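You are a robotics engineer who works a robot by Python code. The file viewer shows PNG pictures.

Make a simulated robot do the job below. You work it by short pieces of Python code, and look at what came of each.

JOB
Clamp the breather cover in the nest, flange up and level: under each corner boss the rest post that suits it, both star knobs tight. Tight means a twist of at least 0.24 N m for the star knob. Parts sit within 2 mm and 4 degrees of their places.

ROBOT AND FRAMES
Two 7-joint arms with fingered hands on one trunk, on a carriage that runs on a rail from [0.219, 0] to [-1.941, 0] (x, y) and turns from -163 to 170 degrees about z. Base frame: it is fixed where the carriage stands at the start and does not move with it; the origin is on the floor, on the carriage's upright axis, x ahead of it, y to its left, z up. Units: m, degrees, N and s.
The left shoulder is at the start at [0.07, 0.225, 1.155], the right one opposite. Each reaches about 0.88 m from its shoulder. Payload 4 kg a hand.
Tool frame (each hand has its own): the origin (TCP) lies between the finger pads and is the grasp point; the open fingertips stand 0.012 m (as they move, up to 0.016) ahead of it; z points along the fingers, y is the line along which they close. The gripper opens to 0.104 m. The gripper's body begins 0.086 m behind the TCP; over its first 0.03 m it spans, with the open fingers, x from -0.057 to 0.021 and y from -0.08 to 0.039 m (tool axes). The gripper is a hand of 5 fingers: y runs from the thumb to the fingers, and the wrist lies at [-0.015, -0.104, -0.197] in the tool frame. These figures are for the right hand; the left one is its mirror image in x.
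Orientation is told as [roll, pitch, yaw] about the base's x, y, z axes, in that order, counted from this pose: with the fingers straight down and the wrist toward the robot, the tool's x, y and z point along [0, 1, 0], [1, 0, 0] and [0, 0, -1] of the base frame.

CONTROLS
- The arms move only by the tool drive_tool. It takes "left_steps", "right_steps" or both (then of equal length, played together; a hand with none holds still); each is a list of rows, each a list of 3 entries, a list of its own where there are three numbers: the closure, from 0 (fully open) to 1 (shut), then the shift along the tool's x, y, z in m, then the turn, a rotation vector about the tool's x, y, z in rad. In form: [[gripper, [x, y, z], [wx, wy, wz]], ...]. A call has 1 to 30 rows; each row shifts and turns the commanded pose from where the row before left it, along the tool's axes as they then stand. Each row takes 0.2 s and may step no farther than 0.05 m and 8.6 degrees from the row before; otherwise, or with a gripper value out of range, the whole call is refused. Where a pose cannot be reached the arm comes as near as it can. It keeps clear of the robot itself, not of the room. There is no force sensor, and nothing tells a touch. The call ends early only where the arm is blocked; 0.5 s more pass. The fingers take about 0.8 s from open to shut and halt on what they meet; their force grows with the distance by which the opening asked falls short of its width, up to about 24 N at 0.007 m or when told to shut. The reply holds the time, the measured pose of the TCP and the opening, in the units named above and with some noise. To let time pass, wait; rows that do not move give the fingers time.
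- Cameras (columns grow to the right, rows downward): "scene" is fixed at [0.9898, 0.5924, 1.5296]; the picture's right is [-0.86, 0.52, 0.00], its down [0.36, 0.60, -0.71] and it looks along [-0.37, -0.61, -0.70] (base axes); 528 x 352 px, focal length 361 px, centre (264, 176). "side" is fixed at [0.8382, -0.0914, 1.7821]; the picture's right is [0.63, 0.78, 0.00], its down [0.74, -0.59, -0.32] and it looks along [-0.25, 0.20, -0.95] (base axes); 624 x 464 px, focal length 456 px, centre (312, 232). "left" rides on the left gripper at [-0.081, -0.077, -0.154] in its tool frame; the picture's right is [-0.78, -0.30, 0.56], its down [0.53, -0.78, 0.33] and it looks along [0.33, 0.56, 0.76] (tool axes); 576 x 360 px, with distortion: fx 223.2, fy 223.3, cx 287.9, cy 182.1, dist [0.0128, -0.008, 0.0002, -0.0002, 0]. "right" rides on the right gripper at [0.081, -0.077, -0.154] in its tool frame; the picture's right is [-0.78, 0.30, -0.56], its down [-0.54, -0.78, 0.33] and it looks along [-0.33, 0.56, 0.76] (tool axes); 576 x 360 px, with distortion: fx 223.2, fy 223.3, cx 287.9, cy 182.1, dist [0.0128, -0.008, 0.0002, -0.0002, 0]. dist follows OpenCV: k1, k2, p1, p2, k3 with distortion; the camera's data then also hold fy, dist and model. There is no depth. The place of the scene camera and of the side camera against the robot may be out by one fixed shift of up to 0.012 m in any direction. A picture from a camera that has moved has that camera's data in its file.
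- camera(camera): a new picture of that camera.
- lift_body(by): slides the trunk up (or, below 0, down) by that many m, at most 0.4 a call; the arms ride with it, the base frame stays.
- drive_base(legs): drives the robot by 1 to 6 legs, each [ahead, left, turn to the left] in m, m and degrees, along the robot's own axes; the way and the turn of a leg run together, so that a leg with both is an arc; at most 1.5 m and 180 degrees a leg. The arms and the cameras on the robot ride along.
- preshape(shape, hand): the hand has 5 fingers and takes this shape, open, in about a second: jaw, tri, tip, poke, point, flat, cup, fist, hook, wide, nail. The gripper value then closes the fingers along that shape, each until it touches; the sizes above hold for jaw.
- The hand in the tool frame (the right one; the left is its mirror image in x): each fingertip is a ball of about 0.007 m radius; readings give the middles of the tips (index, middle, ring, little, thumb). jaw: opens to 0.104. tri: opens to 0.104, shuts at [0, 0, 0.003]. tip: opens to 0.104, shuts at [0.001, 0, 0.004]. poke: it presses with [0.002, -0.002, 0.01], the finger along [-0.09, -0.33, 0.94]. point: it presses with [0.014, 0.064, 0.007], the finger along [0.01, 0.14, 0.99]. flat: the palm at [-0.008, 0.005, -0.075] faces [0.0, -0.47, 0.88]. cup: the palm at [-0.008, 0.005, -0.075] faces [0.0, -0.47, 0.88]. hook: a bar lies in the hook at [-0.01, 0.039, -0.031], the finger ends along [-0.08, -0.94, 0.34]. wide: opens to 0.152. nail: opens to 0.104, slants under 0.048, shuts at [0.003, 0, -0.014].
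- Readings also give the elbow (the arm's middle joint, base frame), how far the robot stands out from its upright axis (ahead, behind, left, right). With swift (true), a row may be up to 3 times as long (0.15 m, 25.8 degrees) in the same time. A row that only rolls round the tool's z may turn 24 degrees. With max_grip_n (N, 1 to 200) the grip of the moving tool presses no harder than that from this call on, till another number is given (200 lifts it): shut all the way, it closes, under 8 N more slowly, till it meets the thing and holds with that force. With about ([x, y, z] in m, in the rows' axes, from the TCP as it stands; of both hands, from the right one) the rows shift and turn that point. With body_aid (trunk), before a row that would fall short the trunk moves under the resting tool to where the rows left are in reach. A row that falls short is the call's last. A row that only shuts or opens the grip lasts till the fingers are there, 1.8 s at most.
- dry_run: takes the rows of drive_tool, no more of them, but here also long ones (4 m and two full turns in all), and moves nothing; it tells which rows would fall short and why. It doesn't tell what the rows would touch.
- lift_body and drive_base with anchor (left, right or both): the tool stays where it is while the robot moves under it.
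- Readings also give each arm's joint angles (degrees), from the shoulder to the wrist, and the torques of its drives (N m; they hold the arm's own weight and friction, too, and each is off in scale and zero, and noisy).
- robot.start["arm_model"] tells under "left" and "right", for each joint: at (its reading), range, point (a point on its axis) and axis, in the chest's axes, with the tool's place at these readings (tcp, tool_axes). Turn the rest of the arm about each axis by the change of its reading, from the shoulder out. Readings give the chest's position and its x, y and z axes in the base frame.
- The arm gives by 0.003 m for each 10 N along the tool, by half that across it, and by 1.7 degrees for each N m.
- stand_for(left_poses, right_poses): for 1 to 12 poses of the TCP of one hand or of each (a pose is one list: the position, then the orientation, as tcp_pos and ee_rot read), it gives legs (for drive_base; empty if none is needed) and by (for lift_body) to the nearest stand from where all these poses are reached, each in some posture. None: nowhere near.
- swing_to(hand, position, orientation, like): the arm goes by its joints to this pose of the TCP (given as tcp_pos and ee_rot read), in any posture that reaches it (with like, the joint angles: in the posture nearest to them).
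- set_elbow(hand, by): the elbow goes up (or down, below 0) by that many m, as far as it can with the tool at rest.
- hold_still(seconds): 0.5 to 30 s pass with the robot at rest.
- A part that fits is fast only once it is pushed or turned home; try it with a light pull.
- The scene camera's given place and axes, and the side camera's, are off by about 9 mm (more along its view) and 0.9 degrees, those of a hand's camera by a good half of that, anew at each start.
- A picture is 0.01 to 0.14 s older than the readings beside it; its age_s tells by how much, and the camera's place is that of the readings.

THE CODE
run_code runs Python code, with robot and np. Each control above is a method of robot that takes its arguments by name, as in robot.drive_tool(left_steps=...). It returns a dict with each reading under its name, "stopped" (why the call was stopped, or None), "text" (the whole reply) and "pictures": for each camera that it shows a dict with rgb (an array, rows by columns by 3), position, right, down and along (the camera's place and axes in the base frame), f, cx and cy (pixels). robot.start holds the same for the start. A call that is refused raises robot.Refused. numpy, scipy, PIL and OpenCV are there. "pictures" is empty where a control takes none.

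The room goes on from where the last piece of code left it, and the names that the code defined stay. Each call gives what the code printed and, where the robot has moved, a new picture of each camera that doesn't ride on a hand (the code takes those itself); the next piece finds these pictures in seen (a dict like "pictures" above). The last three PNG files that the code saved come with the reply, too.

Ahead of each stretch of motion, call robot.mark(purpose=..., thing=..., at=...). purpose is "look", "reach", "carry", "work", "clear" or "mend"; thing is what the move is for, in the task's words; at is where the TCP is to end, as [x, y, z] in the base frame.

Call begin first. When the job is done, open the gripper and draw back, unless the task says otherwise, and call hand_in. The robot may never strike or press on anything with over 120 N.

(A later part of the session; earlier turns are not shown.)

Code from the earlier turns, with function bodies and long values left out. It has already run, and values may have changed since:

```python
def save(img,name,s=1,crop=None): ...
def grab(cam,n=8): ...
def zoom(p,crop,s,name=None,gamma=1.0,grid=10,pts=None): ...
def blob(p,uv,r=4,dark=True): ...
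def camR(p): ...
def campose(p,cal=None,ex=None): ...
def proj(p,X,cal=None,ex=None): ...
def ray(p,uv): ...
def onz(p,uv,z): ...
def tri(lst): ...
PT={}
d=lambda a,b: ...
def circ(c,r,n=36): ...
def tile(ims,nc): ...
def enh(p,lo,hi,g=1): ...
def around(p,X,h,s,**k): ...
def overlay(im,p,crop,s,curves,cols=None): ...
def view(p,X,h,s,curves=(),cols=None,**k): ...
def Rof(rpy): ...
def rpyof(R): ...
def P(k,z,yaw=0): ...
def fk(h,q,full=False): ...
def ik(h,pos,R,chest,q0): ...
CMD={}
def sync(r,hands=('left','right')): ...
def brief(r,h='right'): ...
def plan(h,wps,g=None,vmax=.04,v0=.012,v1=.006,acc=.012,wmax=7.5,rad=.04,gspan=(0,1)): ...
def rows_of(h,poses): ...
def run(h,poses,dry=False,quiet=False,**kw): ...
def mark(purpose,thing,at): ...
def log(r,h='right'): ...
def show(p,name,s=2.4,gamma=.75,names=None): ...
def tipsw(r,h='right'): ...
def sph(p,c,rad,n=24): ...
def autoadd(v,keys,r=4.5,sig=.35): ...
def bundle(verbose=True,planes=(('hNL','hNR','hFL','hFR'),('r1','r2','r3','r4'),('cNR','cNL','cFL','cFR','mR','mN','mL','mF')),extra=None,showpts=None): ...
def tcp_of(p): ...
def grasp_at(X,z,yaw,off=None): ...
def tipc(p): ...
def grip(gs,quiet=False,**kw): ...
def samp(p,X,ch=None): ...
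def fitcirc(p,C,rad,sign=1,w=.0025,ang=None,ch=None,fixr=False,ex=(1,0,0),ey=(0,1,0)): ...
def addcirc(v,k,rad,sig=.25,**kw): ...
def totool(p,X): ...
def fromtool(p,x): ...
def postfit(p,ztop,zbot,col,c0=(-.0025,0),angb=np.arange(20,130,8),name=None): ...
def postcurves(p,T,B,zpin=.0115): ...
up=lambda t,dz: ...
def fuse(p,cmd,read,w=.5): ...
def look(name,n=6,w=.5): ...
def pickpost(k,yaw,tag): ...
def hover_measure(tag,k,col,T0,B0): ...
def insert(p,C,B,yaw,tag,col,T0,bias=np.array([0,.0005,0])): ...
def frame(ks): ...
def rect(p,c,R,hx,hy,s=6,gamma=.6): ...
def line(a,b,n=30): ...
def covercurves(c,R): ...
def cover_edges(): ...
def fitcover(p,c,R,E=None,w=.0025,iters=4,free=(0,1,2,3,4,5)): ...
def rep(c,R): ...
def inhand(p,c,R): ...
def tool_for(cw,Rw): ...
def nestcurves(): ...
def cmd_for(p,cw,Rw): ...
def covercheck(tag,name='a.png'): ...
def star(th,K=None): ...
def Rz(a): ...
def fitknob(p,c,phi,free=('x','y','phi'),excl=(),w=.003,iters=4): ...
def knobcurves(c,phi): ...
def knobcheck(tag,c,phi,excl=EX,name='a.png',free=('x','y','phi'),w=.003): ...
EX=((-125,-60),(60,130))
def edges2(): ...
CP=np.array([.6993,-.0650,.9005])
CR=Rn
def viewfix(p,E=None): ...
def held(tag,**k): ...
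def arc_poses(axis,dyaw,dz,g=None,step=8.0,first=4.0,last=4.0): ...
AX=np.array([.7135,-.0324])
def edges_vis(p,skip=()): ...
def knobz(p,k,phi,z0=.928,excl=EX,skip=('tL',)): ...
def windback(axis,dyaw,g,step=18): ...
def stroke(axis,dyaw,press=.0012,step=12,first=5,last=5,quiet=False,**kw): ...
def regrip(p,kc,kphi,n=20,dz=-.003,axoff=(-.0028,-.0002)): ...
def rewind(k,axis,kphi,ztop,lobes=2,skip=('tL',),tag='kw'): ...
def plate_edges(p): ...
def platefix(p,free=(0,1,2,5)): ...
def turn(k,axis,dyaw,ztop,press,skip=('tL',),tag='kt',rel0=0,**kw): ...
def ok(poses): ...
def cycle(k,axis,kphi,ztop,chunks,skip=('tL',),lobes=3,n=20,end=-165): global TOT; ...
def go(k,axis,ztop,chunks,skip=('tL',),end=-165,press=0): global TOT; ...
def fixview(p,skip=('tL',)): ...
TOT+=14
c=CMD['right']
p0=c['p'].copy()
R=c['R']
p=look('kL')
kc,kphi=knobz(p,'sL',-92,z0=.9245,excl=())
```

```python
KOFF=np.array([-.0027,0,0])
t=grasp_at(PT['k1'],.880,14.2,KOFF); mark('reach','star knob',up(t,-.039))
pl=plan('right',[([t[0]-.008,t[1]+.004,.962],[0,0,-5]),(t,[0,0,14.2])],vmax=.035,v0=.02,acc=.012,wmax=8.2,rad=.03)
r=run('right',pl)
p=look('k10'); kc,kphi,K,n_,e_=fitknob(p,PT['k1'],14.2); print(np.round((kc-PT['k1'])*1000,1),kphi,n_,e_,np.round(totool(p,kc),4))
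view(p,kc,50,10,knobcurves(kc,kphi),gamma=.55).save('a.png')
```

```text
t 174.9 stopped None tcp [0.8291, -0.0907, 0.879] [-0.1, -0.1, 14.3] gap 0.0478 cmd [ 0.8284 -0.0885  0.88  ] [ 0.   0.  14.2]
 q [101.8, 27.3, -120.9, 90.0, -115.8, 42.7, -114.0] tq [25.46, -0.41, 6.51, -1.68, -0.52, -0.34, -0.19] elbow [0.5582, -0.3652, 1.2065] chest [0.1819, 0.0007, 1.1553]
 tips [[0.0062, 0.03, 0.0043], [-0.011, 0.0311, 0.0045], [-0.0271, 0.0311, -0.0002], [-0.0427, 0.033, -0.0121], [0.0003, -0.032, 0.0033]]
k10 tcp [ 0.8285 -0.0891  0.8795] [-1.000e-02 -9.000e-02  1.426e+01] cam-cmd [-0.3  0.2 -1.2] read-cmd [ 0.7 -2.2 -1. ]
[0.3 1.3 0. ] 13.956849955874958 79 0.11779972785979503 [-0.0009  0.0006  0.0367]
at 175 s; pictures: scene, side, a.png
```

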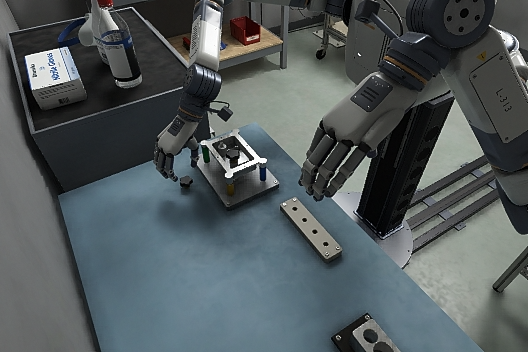

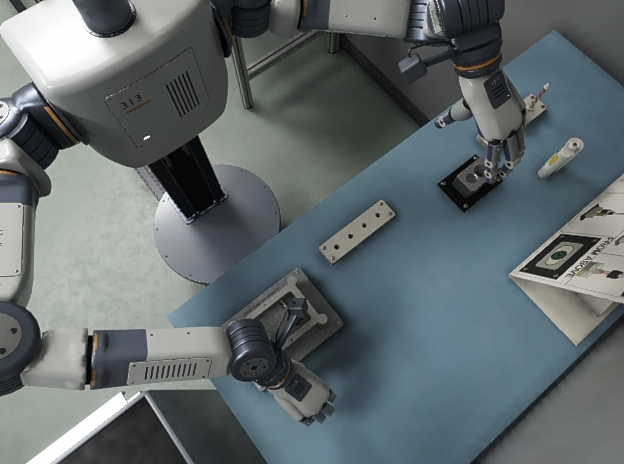

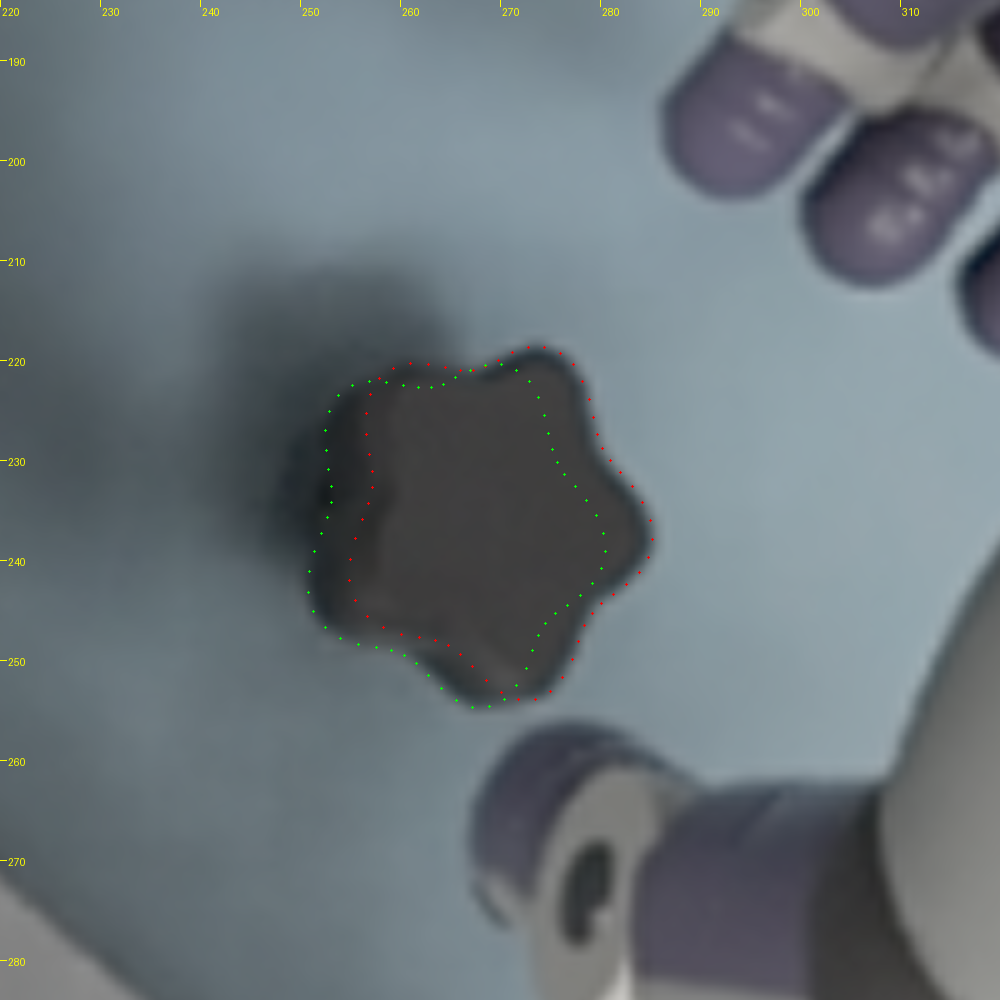

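```python
kcmd=CMD['right']['p']+(kc-p['tcp']); t=kcmd-Rof([0,0,14])@KOFF; t[2]=.8413
r=run('right',plan('right',[(up(t,.02),[0,0,14]),(t,None)],g=.58,vmax=.018,v0=.01,v1=.005,acc=.006,rad=.01),quiet=True)
p,kc,kphi=knobcheck('k11',kc,14,excl=((-125,-65),),name='b.png')
if np.linalg.norm(totool(p,kc)[:2]-KOFF[:2])<.002:
    r=grip([1.0],max_grip_n=14)
    p,kc,kphi=knobcheck('k12',kc,14,excl=EX)
```

```text
k11 tcp [ 0.8287 -0.0874  0.841 ] [-0.05  0.1  14.13] cam-cmd [ 0.9 -0.9 -0.8] read-cmd [-0.3 -2.3 -0.6]
knob [ 0.8308 -0.0908  0.8427] phi 13.9 in tool [-0.0037  0.0012 -0.0018] rel yaw -0.2 58 0.11
t 177.6 stopped None tcp [0.8283, -0.089, 0.8408] [-0.1, 0.0, 14.1] gap 0.0252 cmd [ 0.8286 -0.0866  0.8413] [ 0.  0. 14.]
 q [97.3, 26.1, -121.5, 87.9, -121.0, 40.9, -110.6] tq [25.93, 0.16, 6.5, -0.98, -0.61, -0.38, -0.24] elbow [0.565, -0.3595, 1.1837] chest [0.1819, 0.0009, 1.1553]
 tips [[0.006, 0.0198, 0.0046], [-0.0105, 0.0205, 0.0028], [-0.0274, 0.0145, -0.0004], [-0.0432, 0.0159, -0.0119], [-0.0005, -0.02, 0.0011]]
k12 tcp [ 0.8287 -0.0874  0.841 ] [-0.03  0.1  14.1 ] cam-cmd [ 1.  -0.9 -0.7] read-cmd [-0.3 -2.4 -0.5]
knob [ 0.8314 -0.0906  0.8427] phi 13.4 in tool [-0.0037  0.0018 -0.0017] rel yaw -0.8 44 0.15
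at 178 s; pictures: scene, side, b.png, a.png
```

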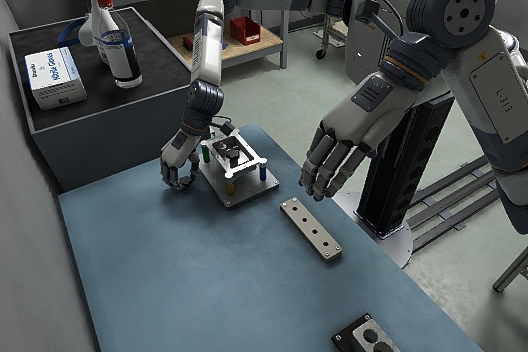

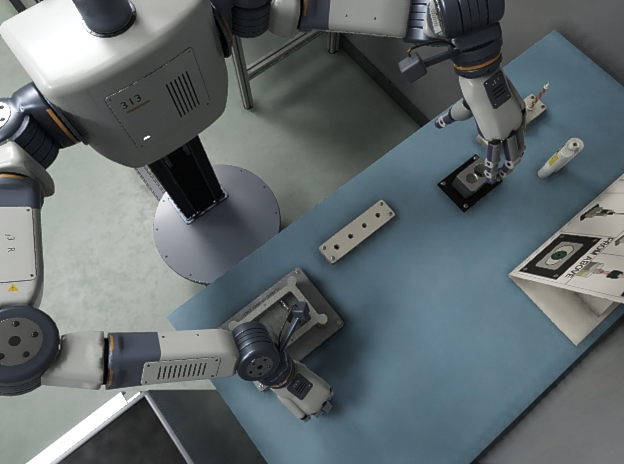

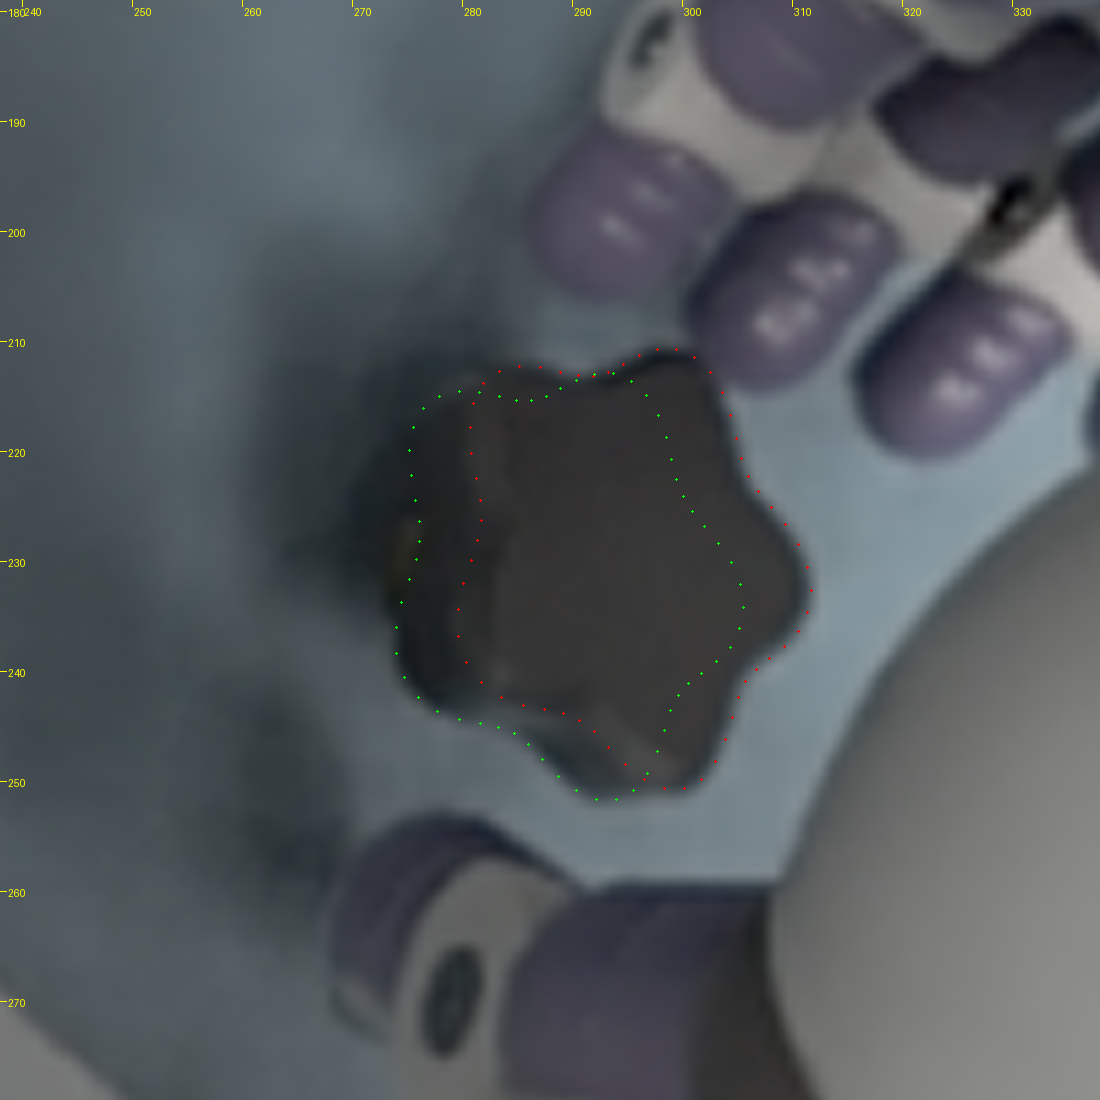

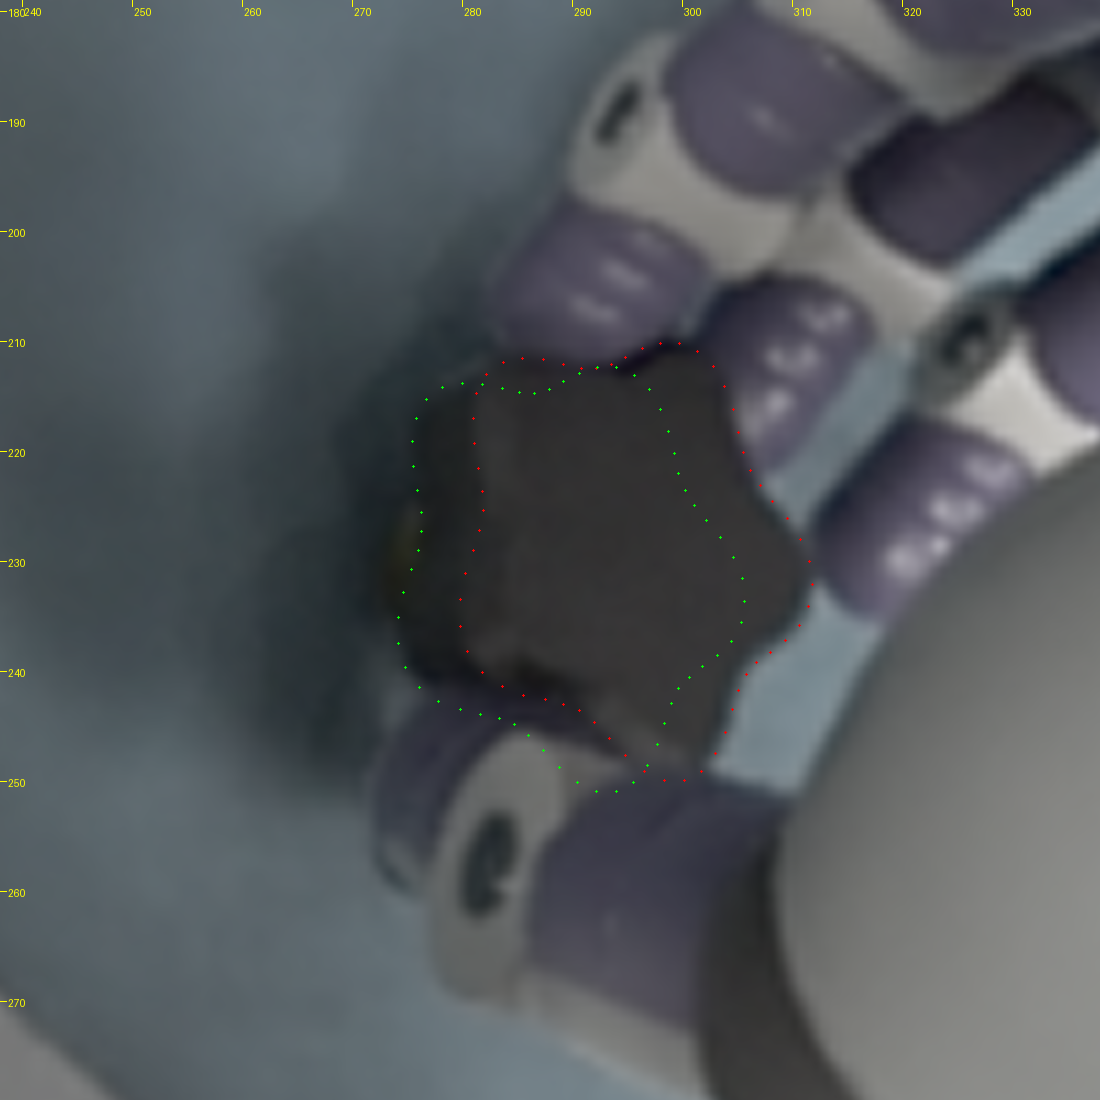

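```python
KH=np.array([-.0031,.0008,-.0026]); c=CMD['right']['p'].copy()
t=grasp_at(PT['sR']+[0,.0007,0],.955,49,np.array([KH[0],KH[1],0])); mark('carry','star knob',[t[0],t[1],.927])
pl=plan('right',[([c[0],c[1],.92],None),([.785,-.089,.962],[0,0,30]),(t,[0,0,49])],vmax=.04,v0=.008,rad=.035)
if ok(pl):
    r=run('right',pl)
    p=look('k13'); print(fixview(p,skip=('tL',)),p['tcpv']); 
    pv=dict(p,tcp=p['tcpv'])
    kc,kphi,K,n_,e_=fitknob(p,fromtool(pv,KH),49,excl=EX); print(np.round(totool(pv,kc),4),kphi,n_,e_)
    kc2=fitknob(p,kc,kphi,excl=EX,free=('x','y','z','phi'))[0]; print(np.round(totool(pv,kc2),4))
    view(enh(p,5,150,.7),kc-[0,0,.02],40,14,knobcurves(kc,kphi)+[circ(kc-[0,0,.024],.008,30),circ(PT['sR'],.0031,16)],grid=5).save('a.png')
    show(p,'b.png',names=['sL','sR'])
```

```text
t 179.8 stopped None tcp [0.7099, -0.0955, 0.9563] [0.2, -0.1, 49.2] gap 0.0248 cmd [ 0.7106 -0.0943  0.955 ] [ 0.  0. 49.]
 q [111.9, 44.0, -118.1, 111.6, -92.4, 37.4, -159.1] tq [20.65, -1.69, 7.58, -1.51, -0.2, -0.9, -0.25] elbow [0.4898, -0.4484, 1.2459] chest [0.1817, 0.0008, 1.1552]
 tips [[0.006, 0.0198, 0.0046], [-0.0105, 0.0205, 0.0028], [-0.0274, 0.0145, -0.0004], [-0.0432, 0.0159, -0.0119], [0.0, -0.0199, 0.0029]]
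k13 tcp [ 0.7103 -0.0949  0.9553] [ 0.24 -0.15 49.15] cam-cmd [-0.7 -1.3 -0.1] read-cmd [-0.7 -1.2  1.3]
(array([ 1.2, -1.5, -0.9]), array([-0.16, -0.05, -0.35]), np.float64(0.13)) [ 0.71124316 -0.09638155  0.95451439]
[-0.0032  0.0014 -0.0026] 47.60183223575294 52 0.1560039233533309
[-0.0035  0.0016 -0.0021]
at 180 s; pictures: scene, side, a.png, b.png
```

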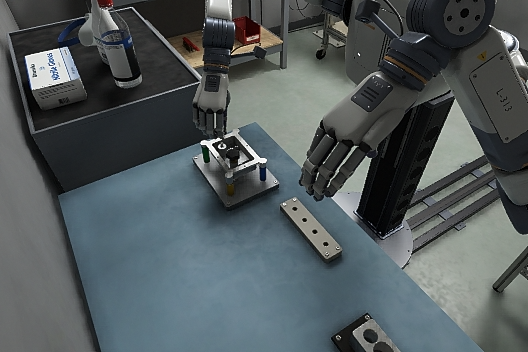

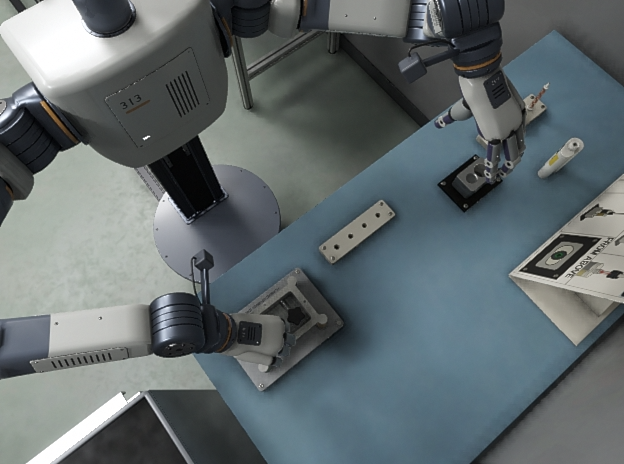

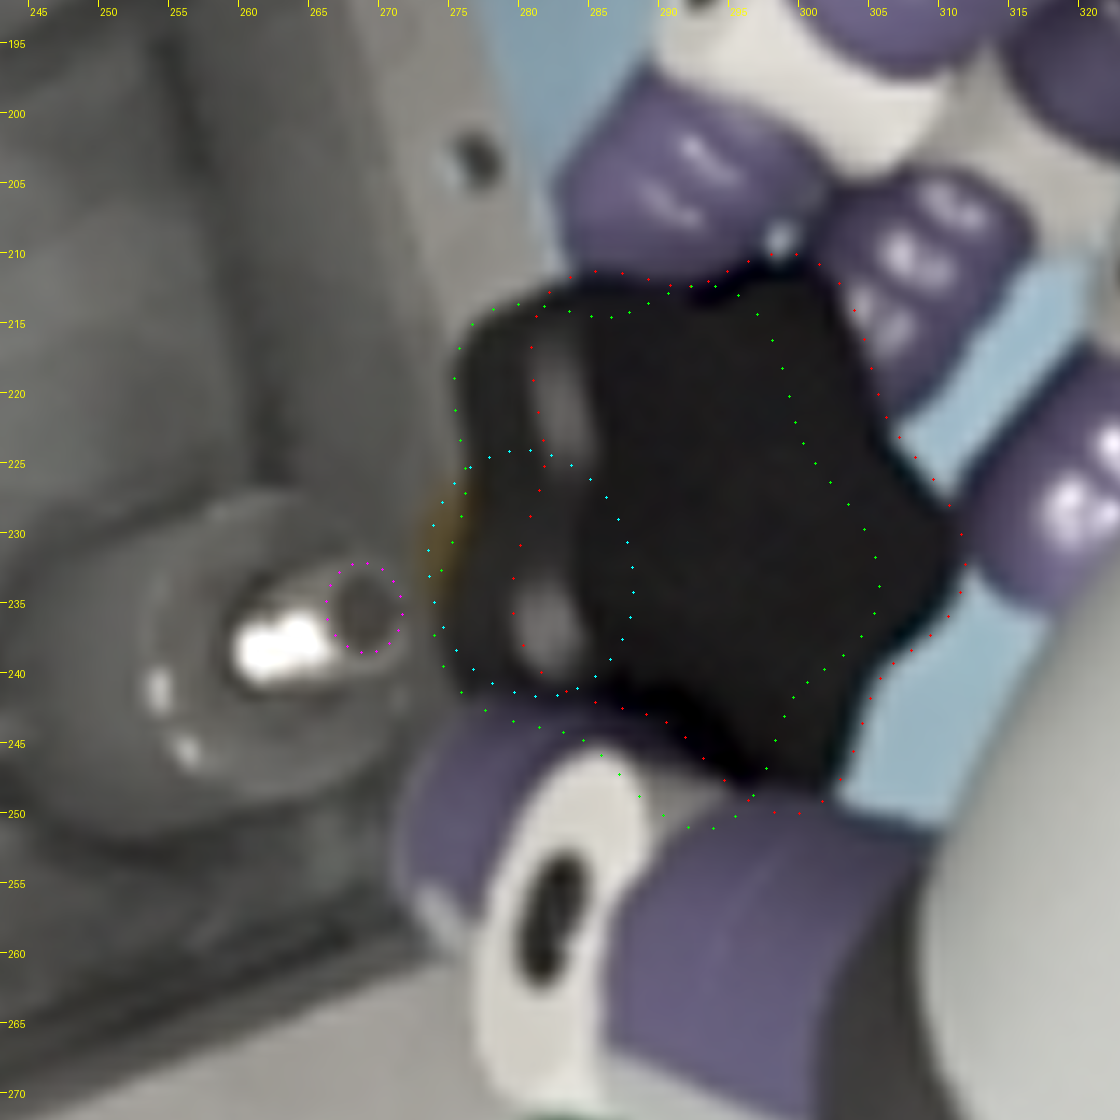

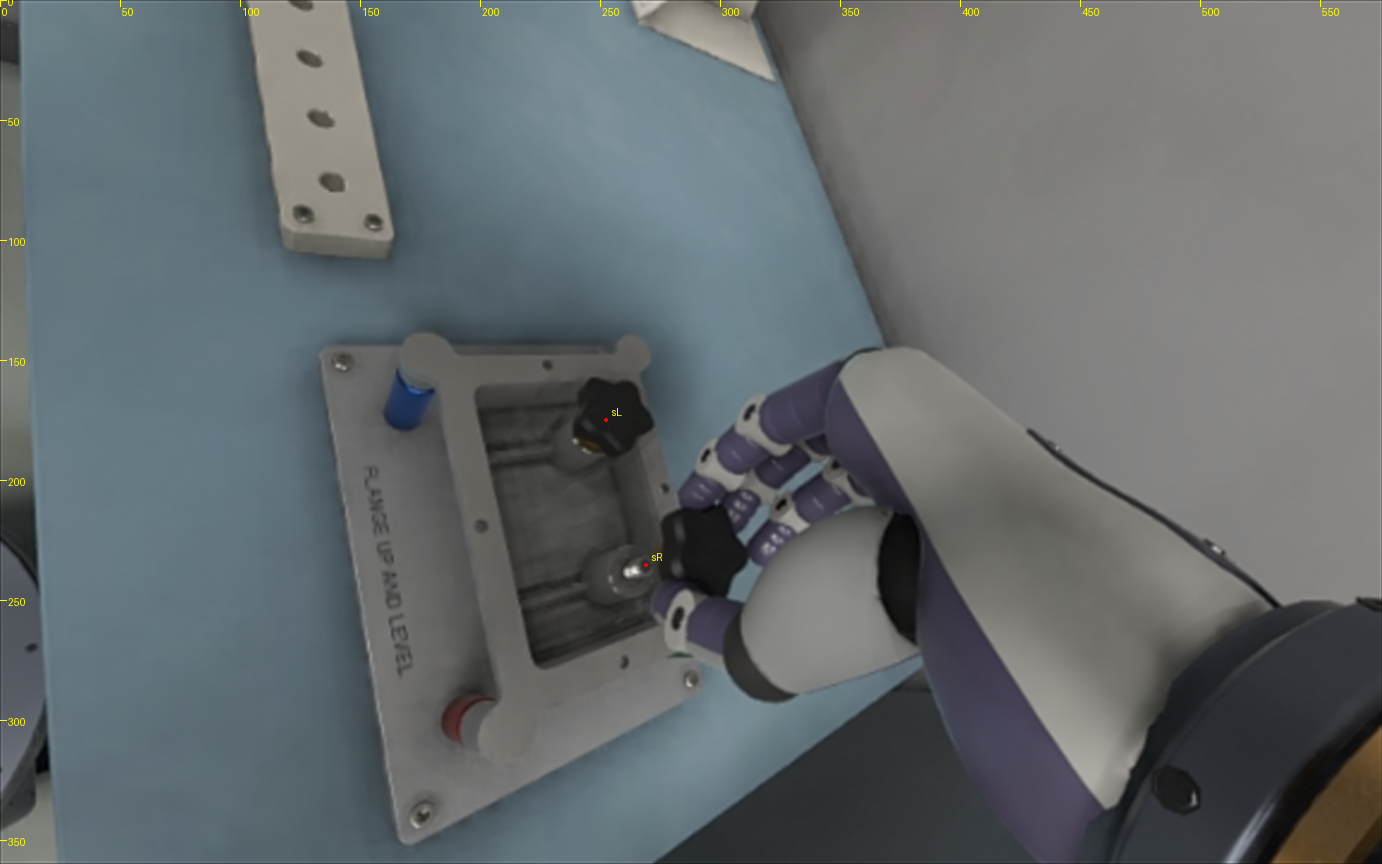

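```python
_ev=edges_vis
def edges_vis(p,skip=()):
    E=_ev(p,('tL','tR')); o_=campose(p)[1]; out=[]
    for x,n,k in E:
        W=CP+CR@x; hid=False
        for s in ('sL','sR'):
            for z in (.914,.925,.930):
                Y=W+(o_-W)*(z-W[2])/(o_[2]-W[2])
                if np.linalg.norm(Y[:2]-PT[s][:2])<.021: hid=True
        if not hid: out.append((x,n,k))
    return out
S=onz(p,(269.0,235.7),.913); KH=totool(pv,kc)
dxy=S-fromtool(pv,KH+[0,0,.024]); dxy[2]=0; print(np.round(dxy*1000,1))
t=CMD['right']['p']+dxy; t[2]=.9265
r=run('right',plan('right',[(up(t,.016),None),(t,None)],vmax=.006,v0=.005,v1=.0012,acc=.0013,rad=.003))
p=look('k14'); kc,kphi=knobz(p,'sR',48,z0=.9296)
print(np.round(p['Rt'].T@(kc-p['tcpv']),4))
view(p,kc,50,10,knobcurves(kc,kphi),gamma=.55).save('a.png')
```

```text
[-1.2  0.6  0. ]
t 181.5 stopped None tcp [0.7098, -0.0954, 0.9268] [0.1, -0.2, 49.1] gap 0.0247 cmd [ 0.7094 -0.0937  0.9265] [ 0.  0. 49.]
 q [108.7, 43.5, -119.2, 111.4, -97.7, 35.0, -156.1] tq [18.76, -2.45, 6.32, 0.97, 0.38, -0.74, -0.19] elbow [0.4986, -0.445, 1.2283] chest [0.182, 0.0007, 1.1553]
 tips [[0.006, 0.0198, 0.0046], [-0.0105, 0.0205, 0.0028], [-0.0274, 0.0145, -0.0004], [-0.0432, 0.0159, -0.0119], [-0.0001, -0.0211, 0.0023]]
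k14 tcp [ 0.7095 -0.0942  0.9267] [ 0.21 -0.13 49.  ] cam-cmd [0.2 0.  0.5] read-cmd [ 0.4 -1.7  0.3]
fix (array([ 0.7, -1. , -0.5]), array([0.07, 0.05, 0.06]), np.float64(0.11)) hand [ 0.7103 -0.0952  0.9262] | knob z 0.93 phi 49.5 51 0.18 | free [ 0.7138 -0.0968  0.9293] 49.4 0.11
[-0.0032  0.0012 -0.0038]
at 182 s; pictures: scene, side, a.png
```

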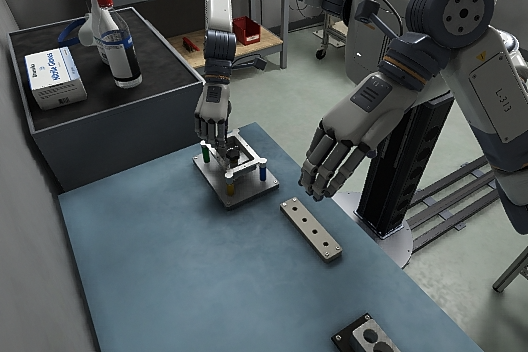

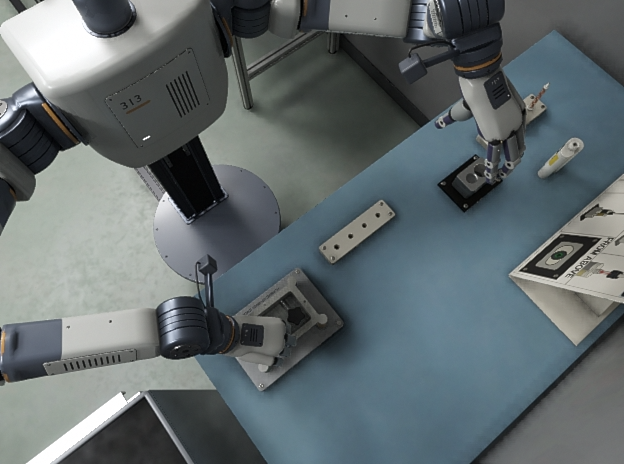

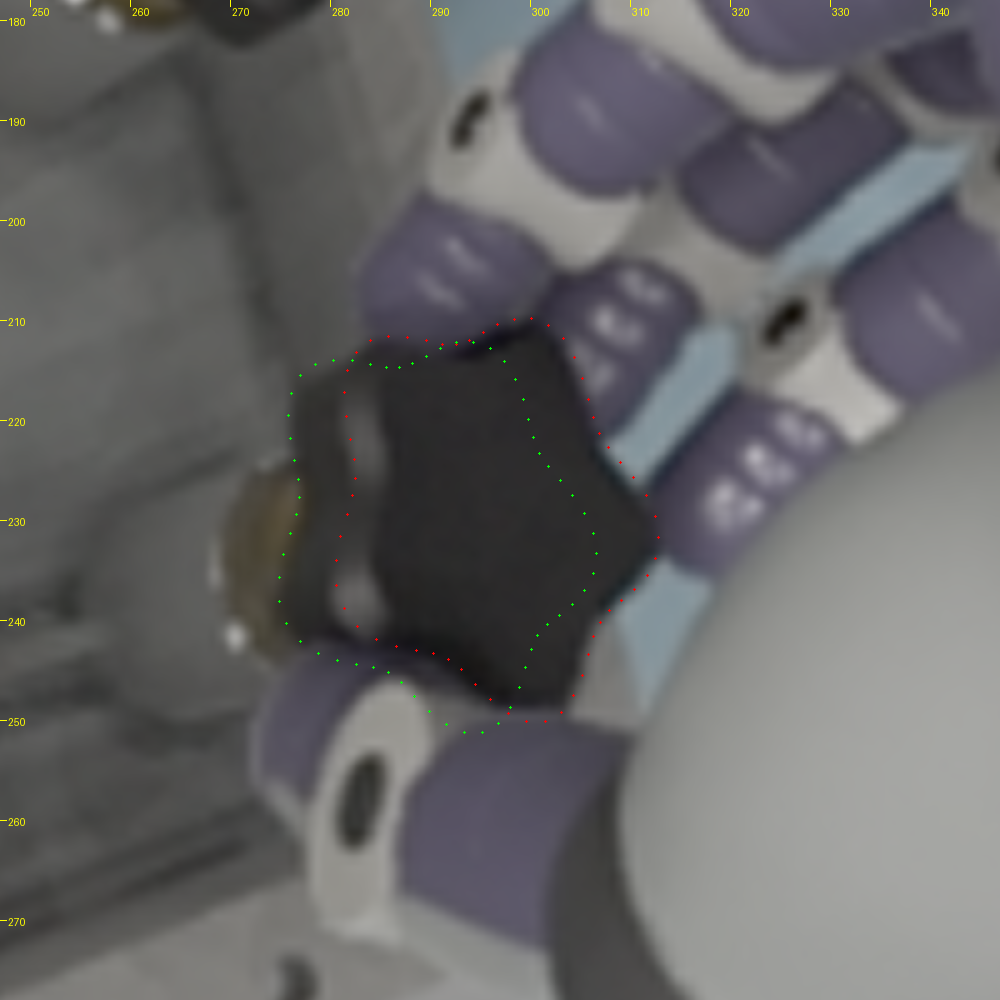

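```python
AX2=np.array([.7128,-.0953]); TOT=0
if ok(arc_poses(AX2,-216,0,step=8,first=8,last=8)):
    mark('work','star knob',arc_poses(AX2,-216,0)[-1][0])
    p,kc,kphi=turn('sR',AX2,-216,.9290,.0012,rel0=2,first=4,max_grip_n=20); TOT+=216
    view(p,kc,60,9,knobcurves(kc,kphi),gamma=.55).save('a.png')
```

```text
kt tcp [ 0.7143 -0.0986  0.9256] [ 3.1000e-01  1.0000e-01 -1.6711e+02] cam-cmd [-0.2  0.3  0.5] read-cmd [-1.1 -0.4  0.8]
fix (array([ 0.6, -0.8, -0.6]), array([ 0.3 ,  0.14, -0.01]), np.float64(0.08)) hand [ 0.7149 -0.0996  0.9248] | knob z 0.9276 phi -167.9 46 0.16 | free [ 0.7139 -0.0968  0.9283] -167.8 0.11
  turned: yaw cmd -167.0 read -167.1 seen -167.1 knob-hand -0.8 knob-cmd -0.9 tq [24.4, 0.37, 4.5, -0.98, 0.42, 0.6, -0.26] q [97.8, 11.6, -112.7, 62.0, -52.6, 106.4, 34.3] gap 0.022
  tips [[0.0065, 0.0178, 0.0048], [-0.0121, 0.0181, 0.0026], [-0.027, 0.0137, 0.0004], [-0.043, 0.0148, -0.012], [0.001, -0.0203, 0.0033]]
at 186 s; pictures: scene, side, a.png
```

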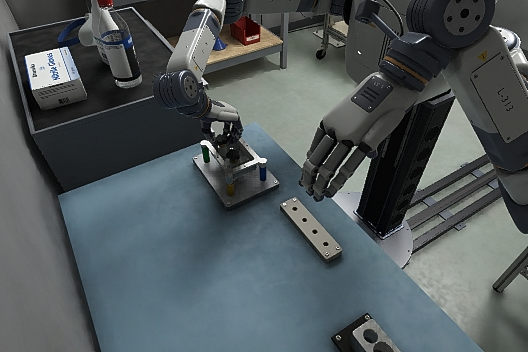

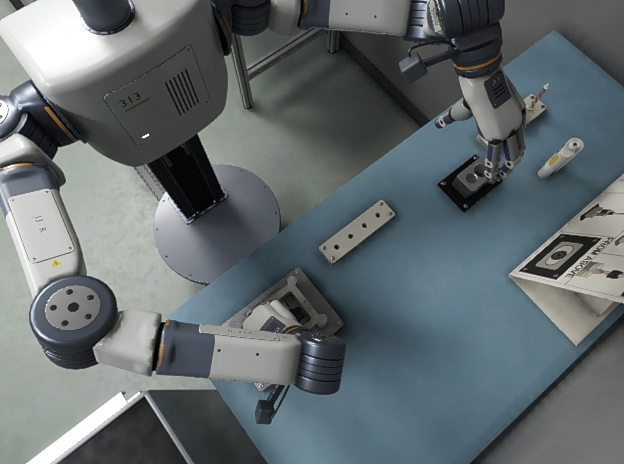

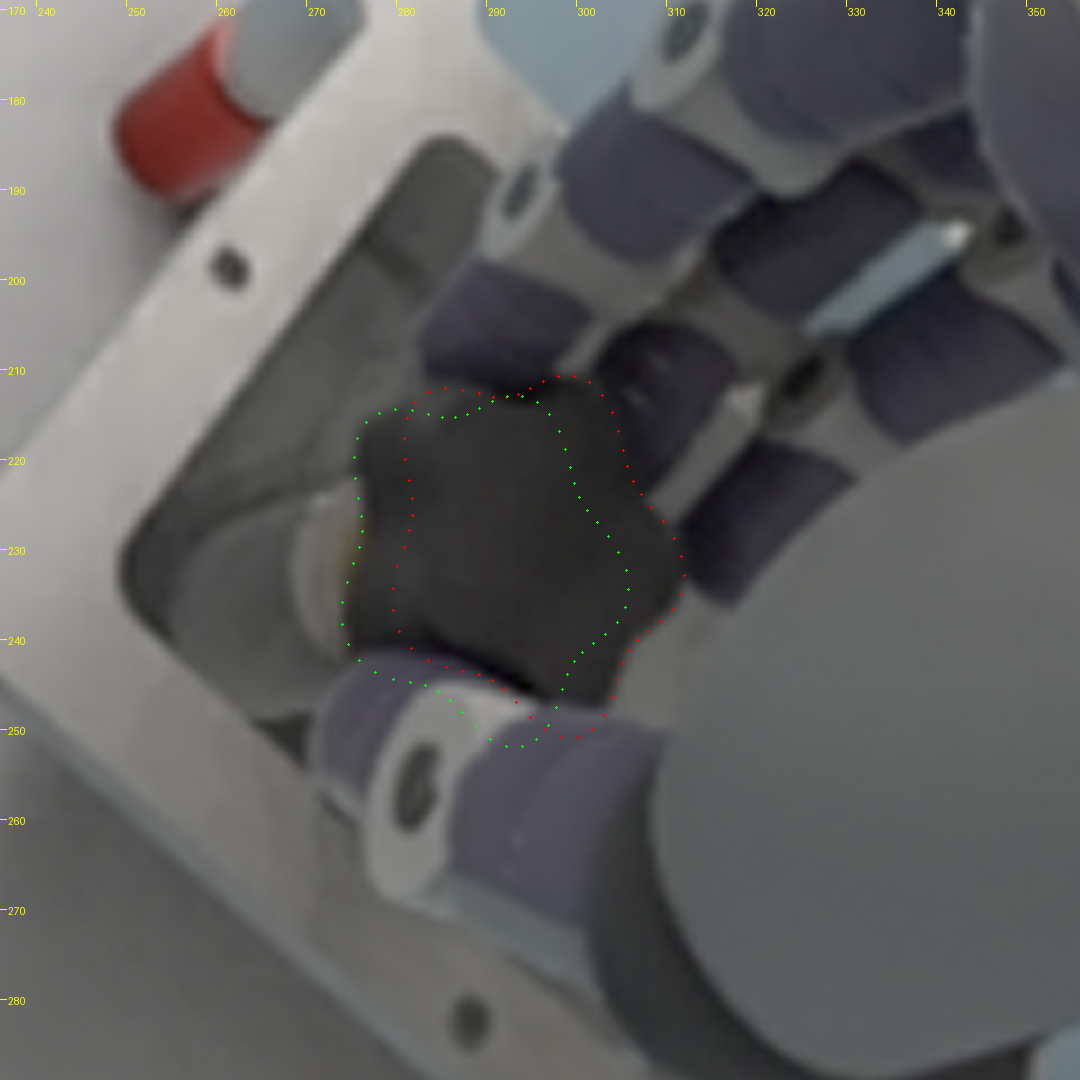

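```python
AXO=np.array([-.0026,.0003,0])
for zt in (.9290,.9282):
    p,kc,kphi,fr=cycle('sR',AX2,kphi,zt,1,end=-167.5)
    if not fr: break
```

```text
kw tcp [ 0.7105 -0.0941  0.9261] [ 1.000e-02 -1.200e-01  4.809e+01] cam-cmd [-0.4  0.4 -0.6] read-cmd [-0.4 -1.6 -0.8]
fix (array([ 0.4, -1.1, -0.7]), array([ 0.02,  0.01, -0.08]), np.float64(0.11)) hand [ 0.7108 -0.0953  0.9254] | knob z 0.929 phi 47.6 84 0.27 | free [ 0.7138 -0.0968  0.9285] 47.6 0.09
  open: knob in tool [-0.0027  0.0009 -0.0036] rel -0.4
kt tcp [ 0.7141 -0.0991  0.9257] [   0.52   -0.33 -167.8 ] cam-cmd [ 1.  -2.2 -1.4] read-cmd [ 0.7 -3.   0.4]
fix (array([ 0.1, -1.7, -1. ]), array([ 0.47, -0.08,  0.57]), np.float64(0.09)) hand [ 0.7145 -0.1008  0.9244] | knob z 0.9269 phi -164.8 40 0.18 | free [ 0.7137 -0.0972  0.9281] -165.4 0.14
  turned: yaw cmd -167.5 read -167.8 seen -167.2 knob-hand 2.5 knob-cmd 2.7 tq [25.69, -0.69, 5.49, -0.07, 1.13, 1.14, -0.2] q [97.7, 11.8, -112.3, 62.0, -52.5, 106.8, 35.2] gap 0.0198
  tips [[0.0069, 0.0171, 0.0042], [-0.0103, 0.0192, 0.0043], [-0.0274, 0.0135, -0.0001], [-0.0427, 0.0153, -0.0131], [-0.0018, -0.0199, 0.0024]]
total 431.55143913277607
kw tcp [ 0.7103 -0.0948  0.9254] [-1.900e-01 -4.000e-02  5.126e+01] cam-cmd [-0.2 -1.2 -0.9] read-cmd [-0.9 -2.2 -0.2]
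fix (array([-0.1, -0.5, -1.6]), array([ 0.33,  0.21, -0.17]), np.float64(0.1)) hand [ 0.7102 -0.0954  0.9236] | knob z 0.9282 phi 51.0 84 0.3 | free [ 0.7138 -0.0969  0.9278] 50.9 0.13
  open: knob in tool [-0.0032  0.0012 -0.0045] rel -0.3
kt tcp [ 0.7136 -0.0992  0.9243] [ 1.1000e-01  1.0000e-01 -1.6765e+02] cam-cmd [ 0.7 -1.6 -1.4] read-cmd [-0.9 -3.7 -1.9]
fix (array([ 0.6, -1.1, -1.1]), array([ 0.26, -0.02,  0.01]), np.float64(0.09)) hand [ 0.7141 -0.1004  0.9231] | knob z 0.9263 phi -168.3 45 0.15 | free [ 0.7135 -0.0968  0.9268] -168.8 0.11
  turned: yaw cmd -167.5 read -167.7 seen -167.6 knob-hand -0.7 knob-cmd -0.8 tq [28.06, -0.25, 6.04, -0.33, 1.21, 0.58, -0.28] q [98.2, 11.9, -113.1, 62.6, -51.9, 105.9, 34.7] gap 0.0197
  tips [[0.0059, 0.0172, 0.0039], [-0.011, 0.0191, 0.004], [-0.0273, 0.0112, 0.0002], [-0.0429, 0.0139, -0.0127], [0.0001, -0.0207, 0.0027]]
total 650.2919414900966
at 208 s; pictures: scene, side, a.png
```

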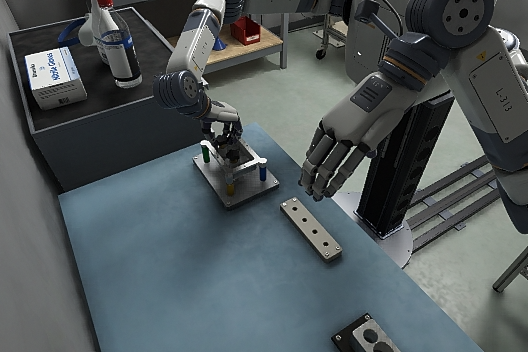

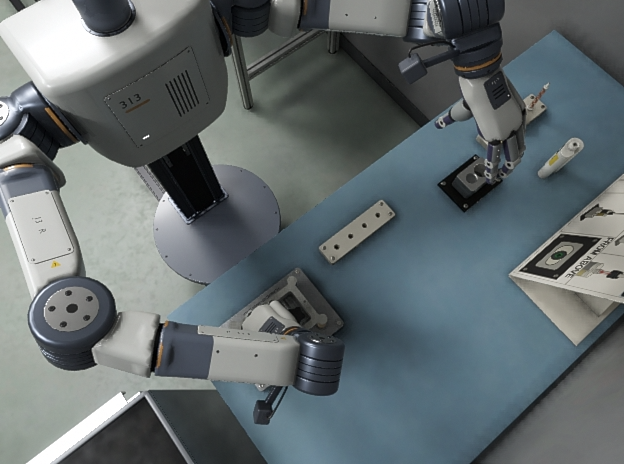

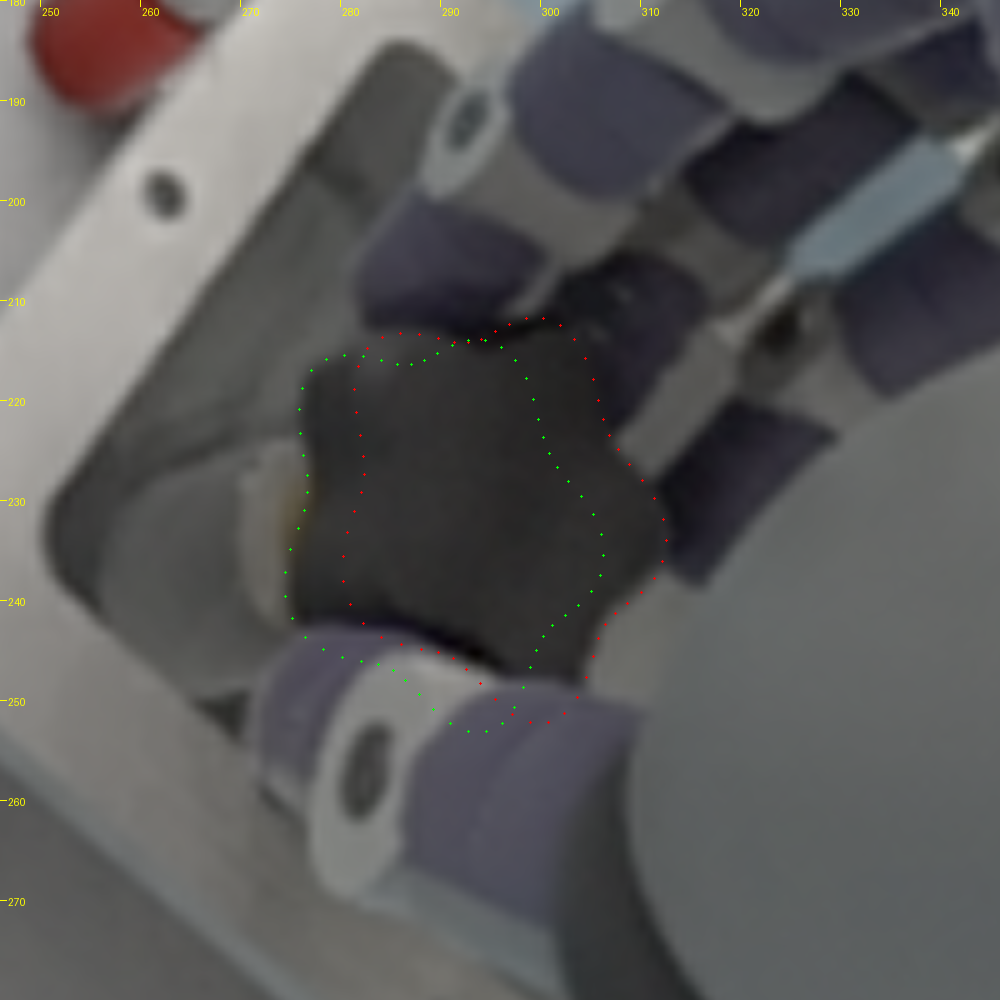

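```python
PT['sR']=np.array([.7138,-.0968,.913]); PT['sL']=np.array([.7137,-.0326,.913]); AX2=np.array([.7130,-.0956])
for zt in (.9277,.9270):
    p,kc,kphi,fr=cycle('sR',AX2,kphi,zt,1,end=-167.5)
    if not fr: break
```

```text
kw tcp [ 0.711  -0.0945  0.9244] [4.000e-02 1.500e-01 4.752e+01] cam-cmd [ 0.1 -1.3 -1.6] read-cmd [ 0.2 -0.4 -1.8]
fix (array([-0.2, -1. , -0.6]), array([ 0.08, -0.04,  0.07]), np.float64(0.12)) hand [ 0.7108 -0.0955  0.9237] | knob z 0.9271 phi 47.8 84 0.11 | free [ 0.7137 -0.0968  0.9272] 47.8 0.11
  open: knob in tool [-0.0031  0.0011 -0.0034] rel 0.3
kt tcp [ 0.7139 -0.0986  0.9242] [ 3.7000e-01 -6.0000e-02 -1.6744e+02] cam-cmd [ 0.5 -1.4 -1.1] read-cmd [-0.2 -0.8 -0.7]
fix (array([-0.2, -1.8, -1.2]), array([0.31, 0.09, 1.6 ]), np.float64(0.09)) hand [ 0.7148 -0.1001  0.9228] | knob z 0.9261 phi -162.7 43 0.15 | free [ 0.7135 -0.0967  0.9258] -162.8 0.16
  turned: yaw cmd -167.5 read -167.4 seen -165.8 knob-hand 3.2 knob-cmd 4.8 tq [25.77, -0.03, 5.69, -0.61, 1.05, 0.91, -0.21] q [97.7, 11.6, -112.9, 62.1, -52.5, 106.2, 34.6] gap 0.0218
  tips [[0.0057, 0.0178, 0.0042], [-0.0116, 0.0191, 0.0042], [-0.0277, 0.013, 0.0001], [-0.0432, 0.0155, -0.0127], [0.0019, -0.0203, 0.003]]
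total 865.4706167143515
kw tcp [ 0.7108 -0.095   0.9241] [-0.33 -0.09 53.45] cam-cmd [ 0.6  0.2 -0.7] read-cmd [-0.  -2.6 -1. ]
fix (array([-0. , -0.8, -0.2]), array([-0.02,  0.35, -0.64]), np.float64(0.12)) hand [ 0.7106 -0.0959  0.9238] | knob z 0.9264 phi 50.9 83 0.11 | free [ 0.7138 -0.0968  0.9264] 50.9 0.09
  open: knob in tool [-0.0031  0.0012 -0.0025] rel -2.5
kt tcp [ 0.7144 -0.0988  0.9236] [ 2.6000e-01 -1.5000e-01 -1.6763e+02] cam-cmd [ 0.5 -0.9 -1. ] read-cmd [ 1.6 -1.8 -0.3]
fix (array([ 0.3, -1.5, -1. ]), array([ 0.28, -0.1 ,  0.08]), np.float64(0.09)) hand [ 0.7147 -0.1004  0.9224] | knob z 0.9254 phi -168.8 46 0.14 | free [ 0.7134 -0.0967  0.9251] -168.8 0.1
  turned: yaw cmd -167.5 read -167.6 seen -167.6 knob-hand -1.2 knob-cmd -1.3 tq [25.2, -0.71, 5.16, 0.04, 1.1, 1.4, -0.18] q [96.5, 12.2, -110.5, 62.2, -54.2, 107.1, 35.5] gap 0.0212
  tips [[0.007, 0.0185, 0.0042], [-0.011, 0.0198, 0.0039], [-0.0272, 0.0129, 0.0014], [-0.0428, 0.0148, -0.0117], [0.0007, -0.0189, 0.0031]]
total 1086.2973061608648
at 229 s; pictures: scene, side, a.png
```

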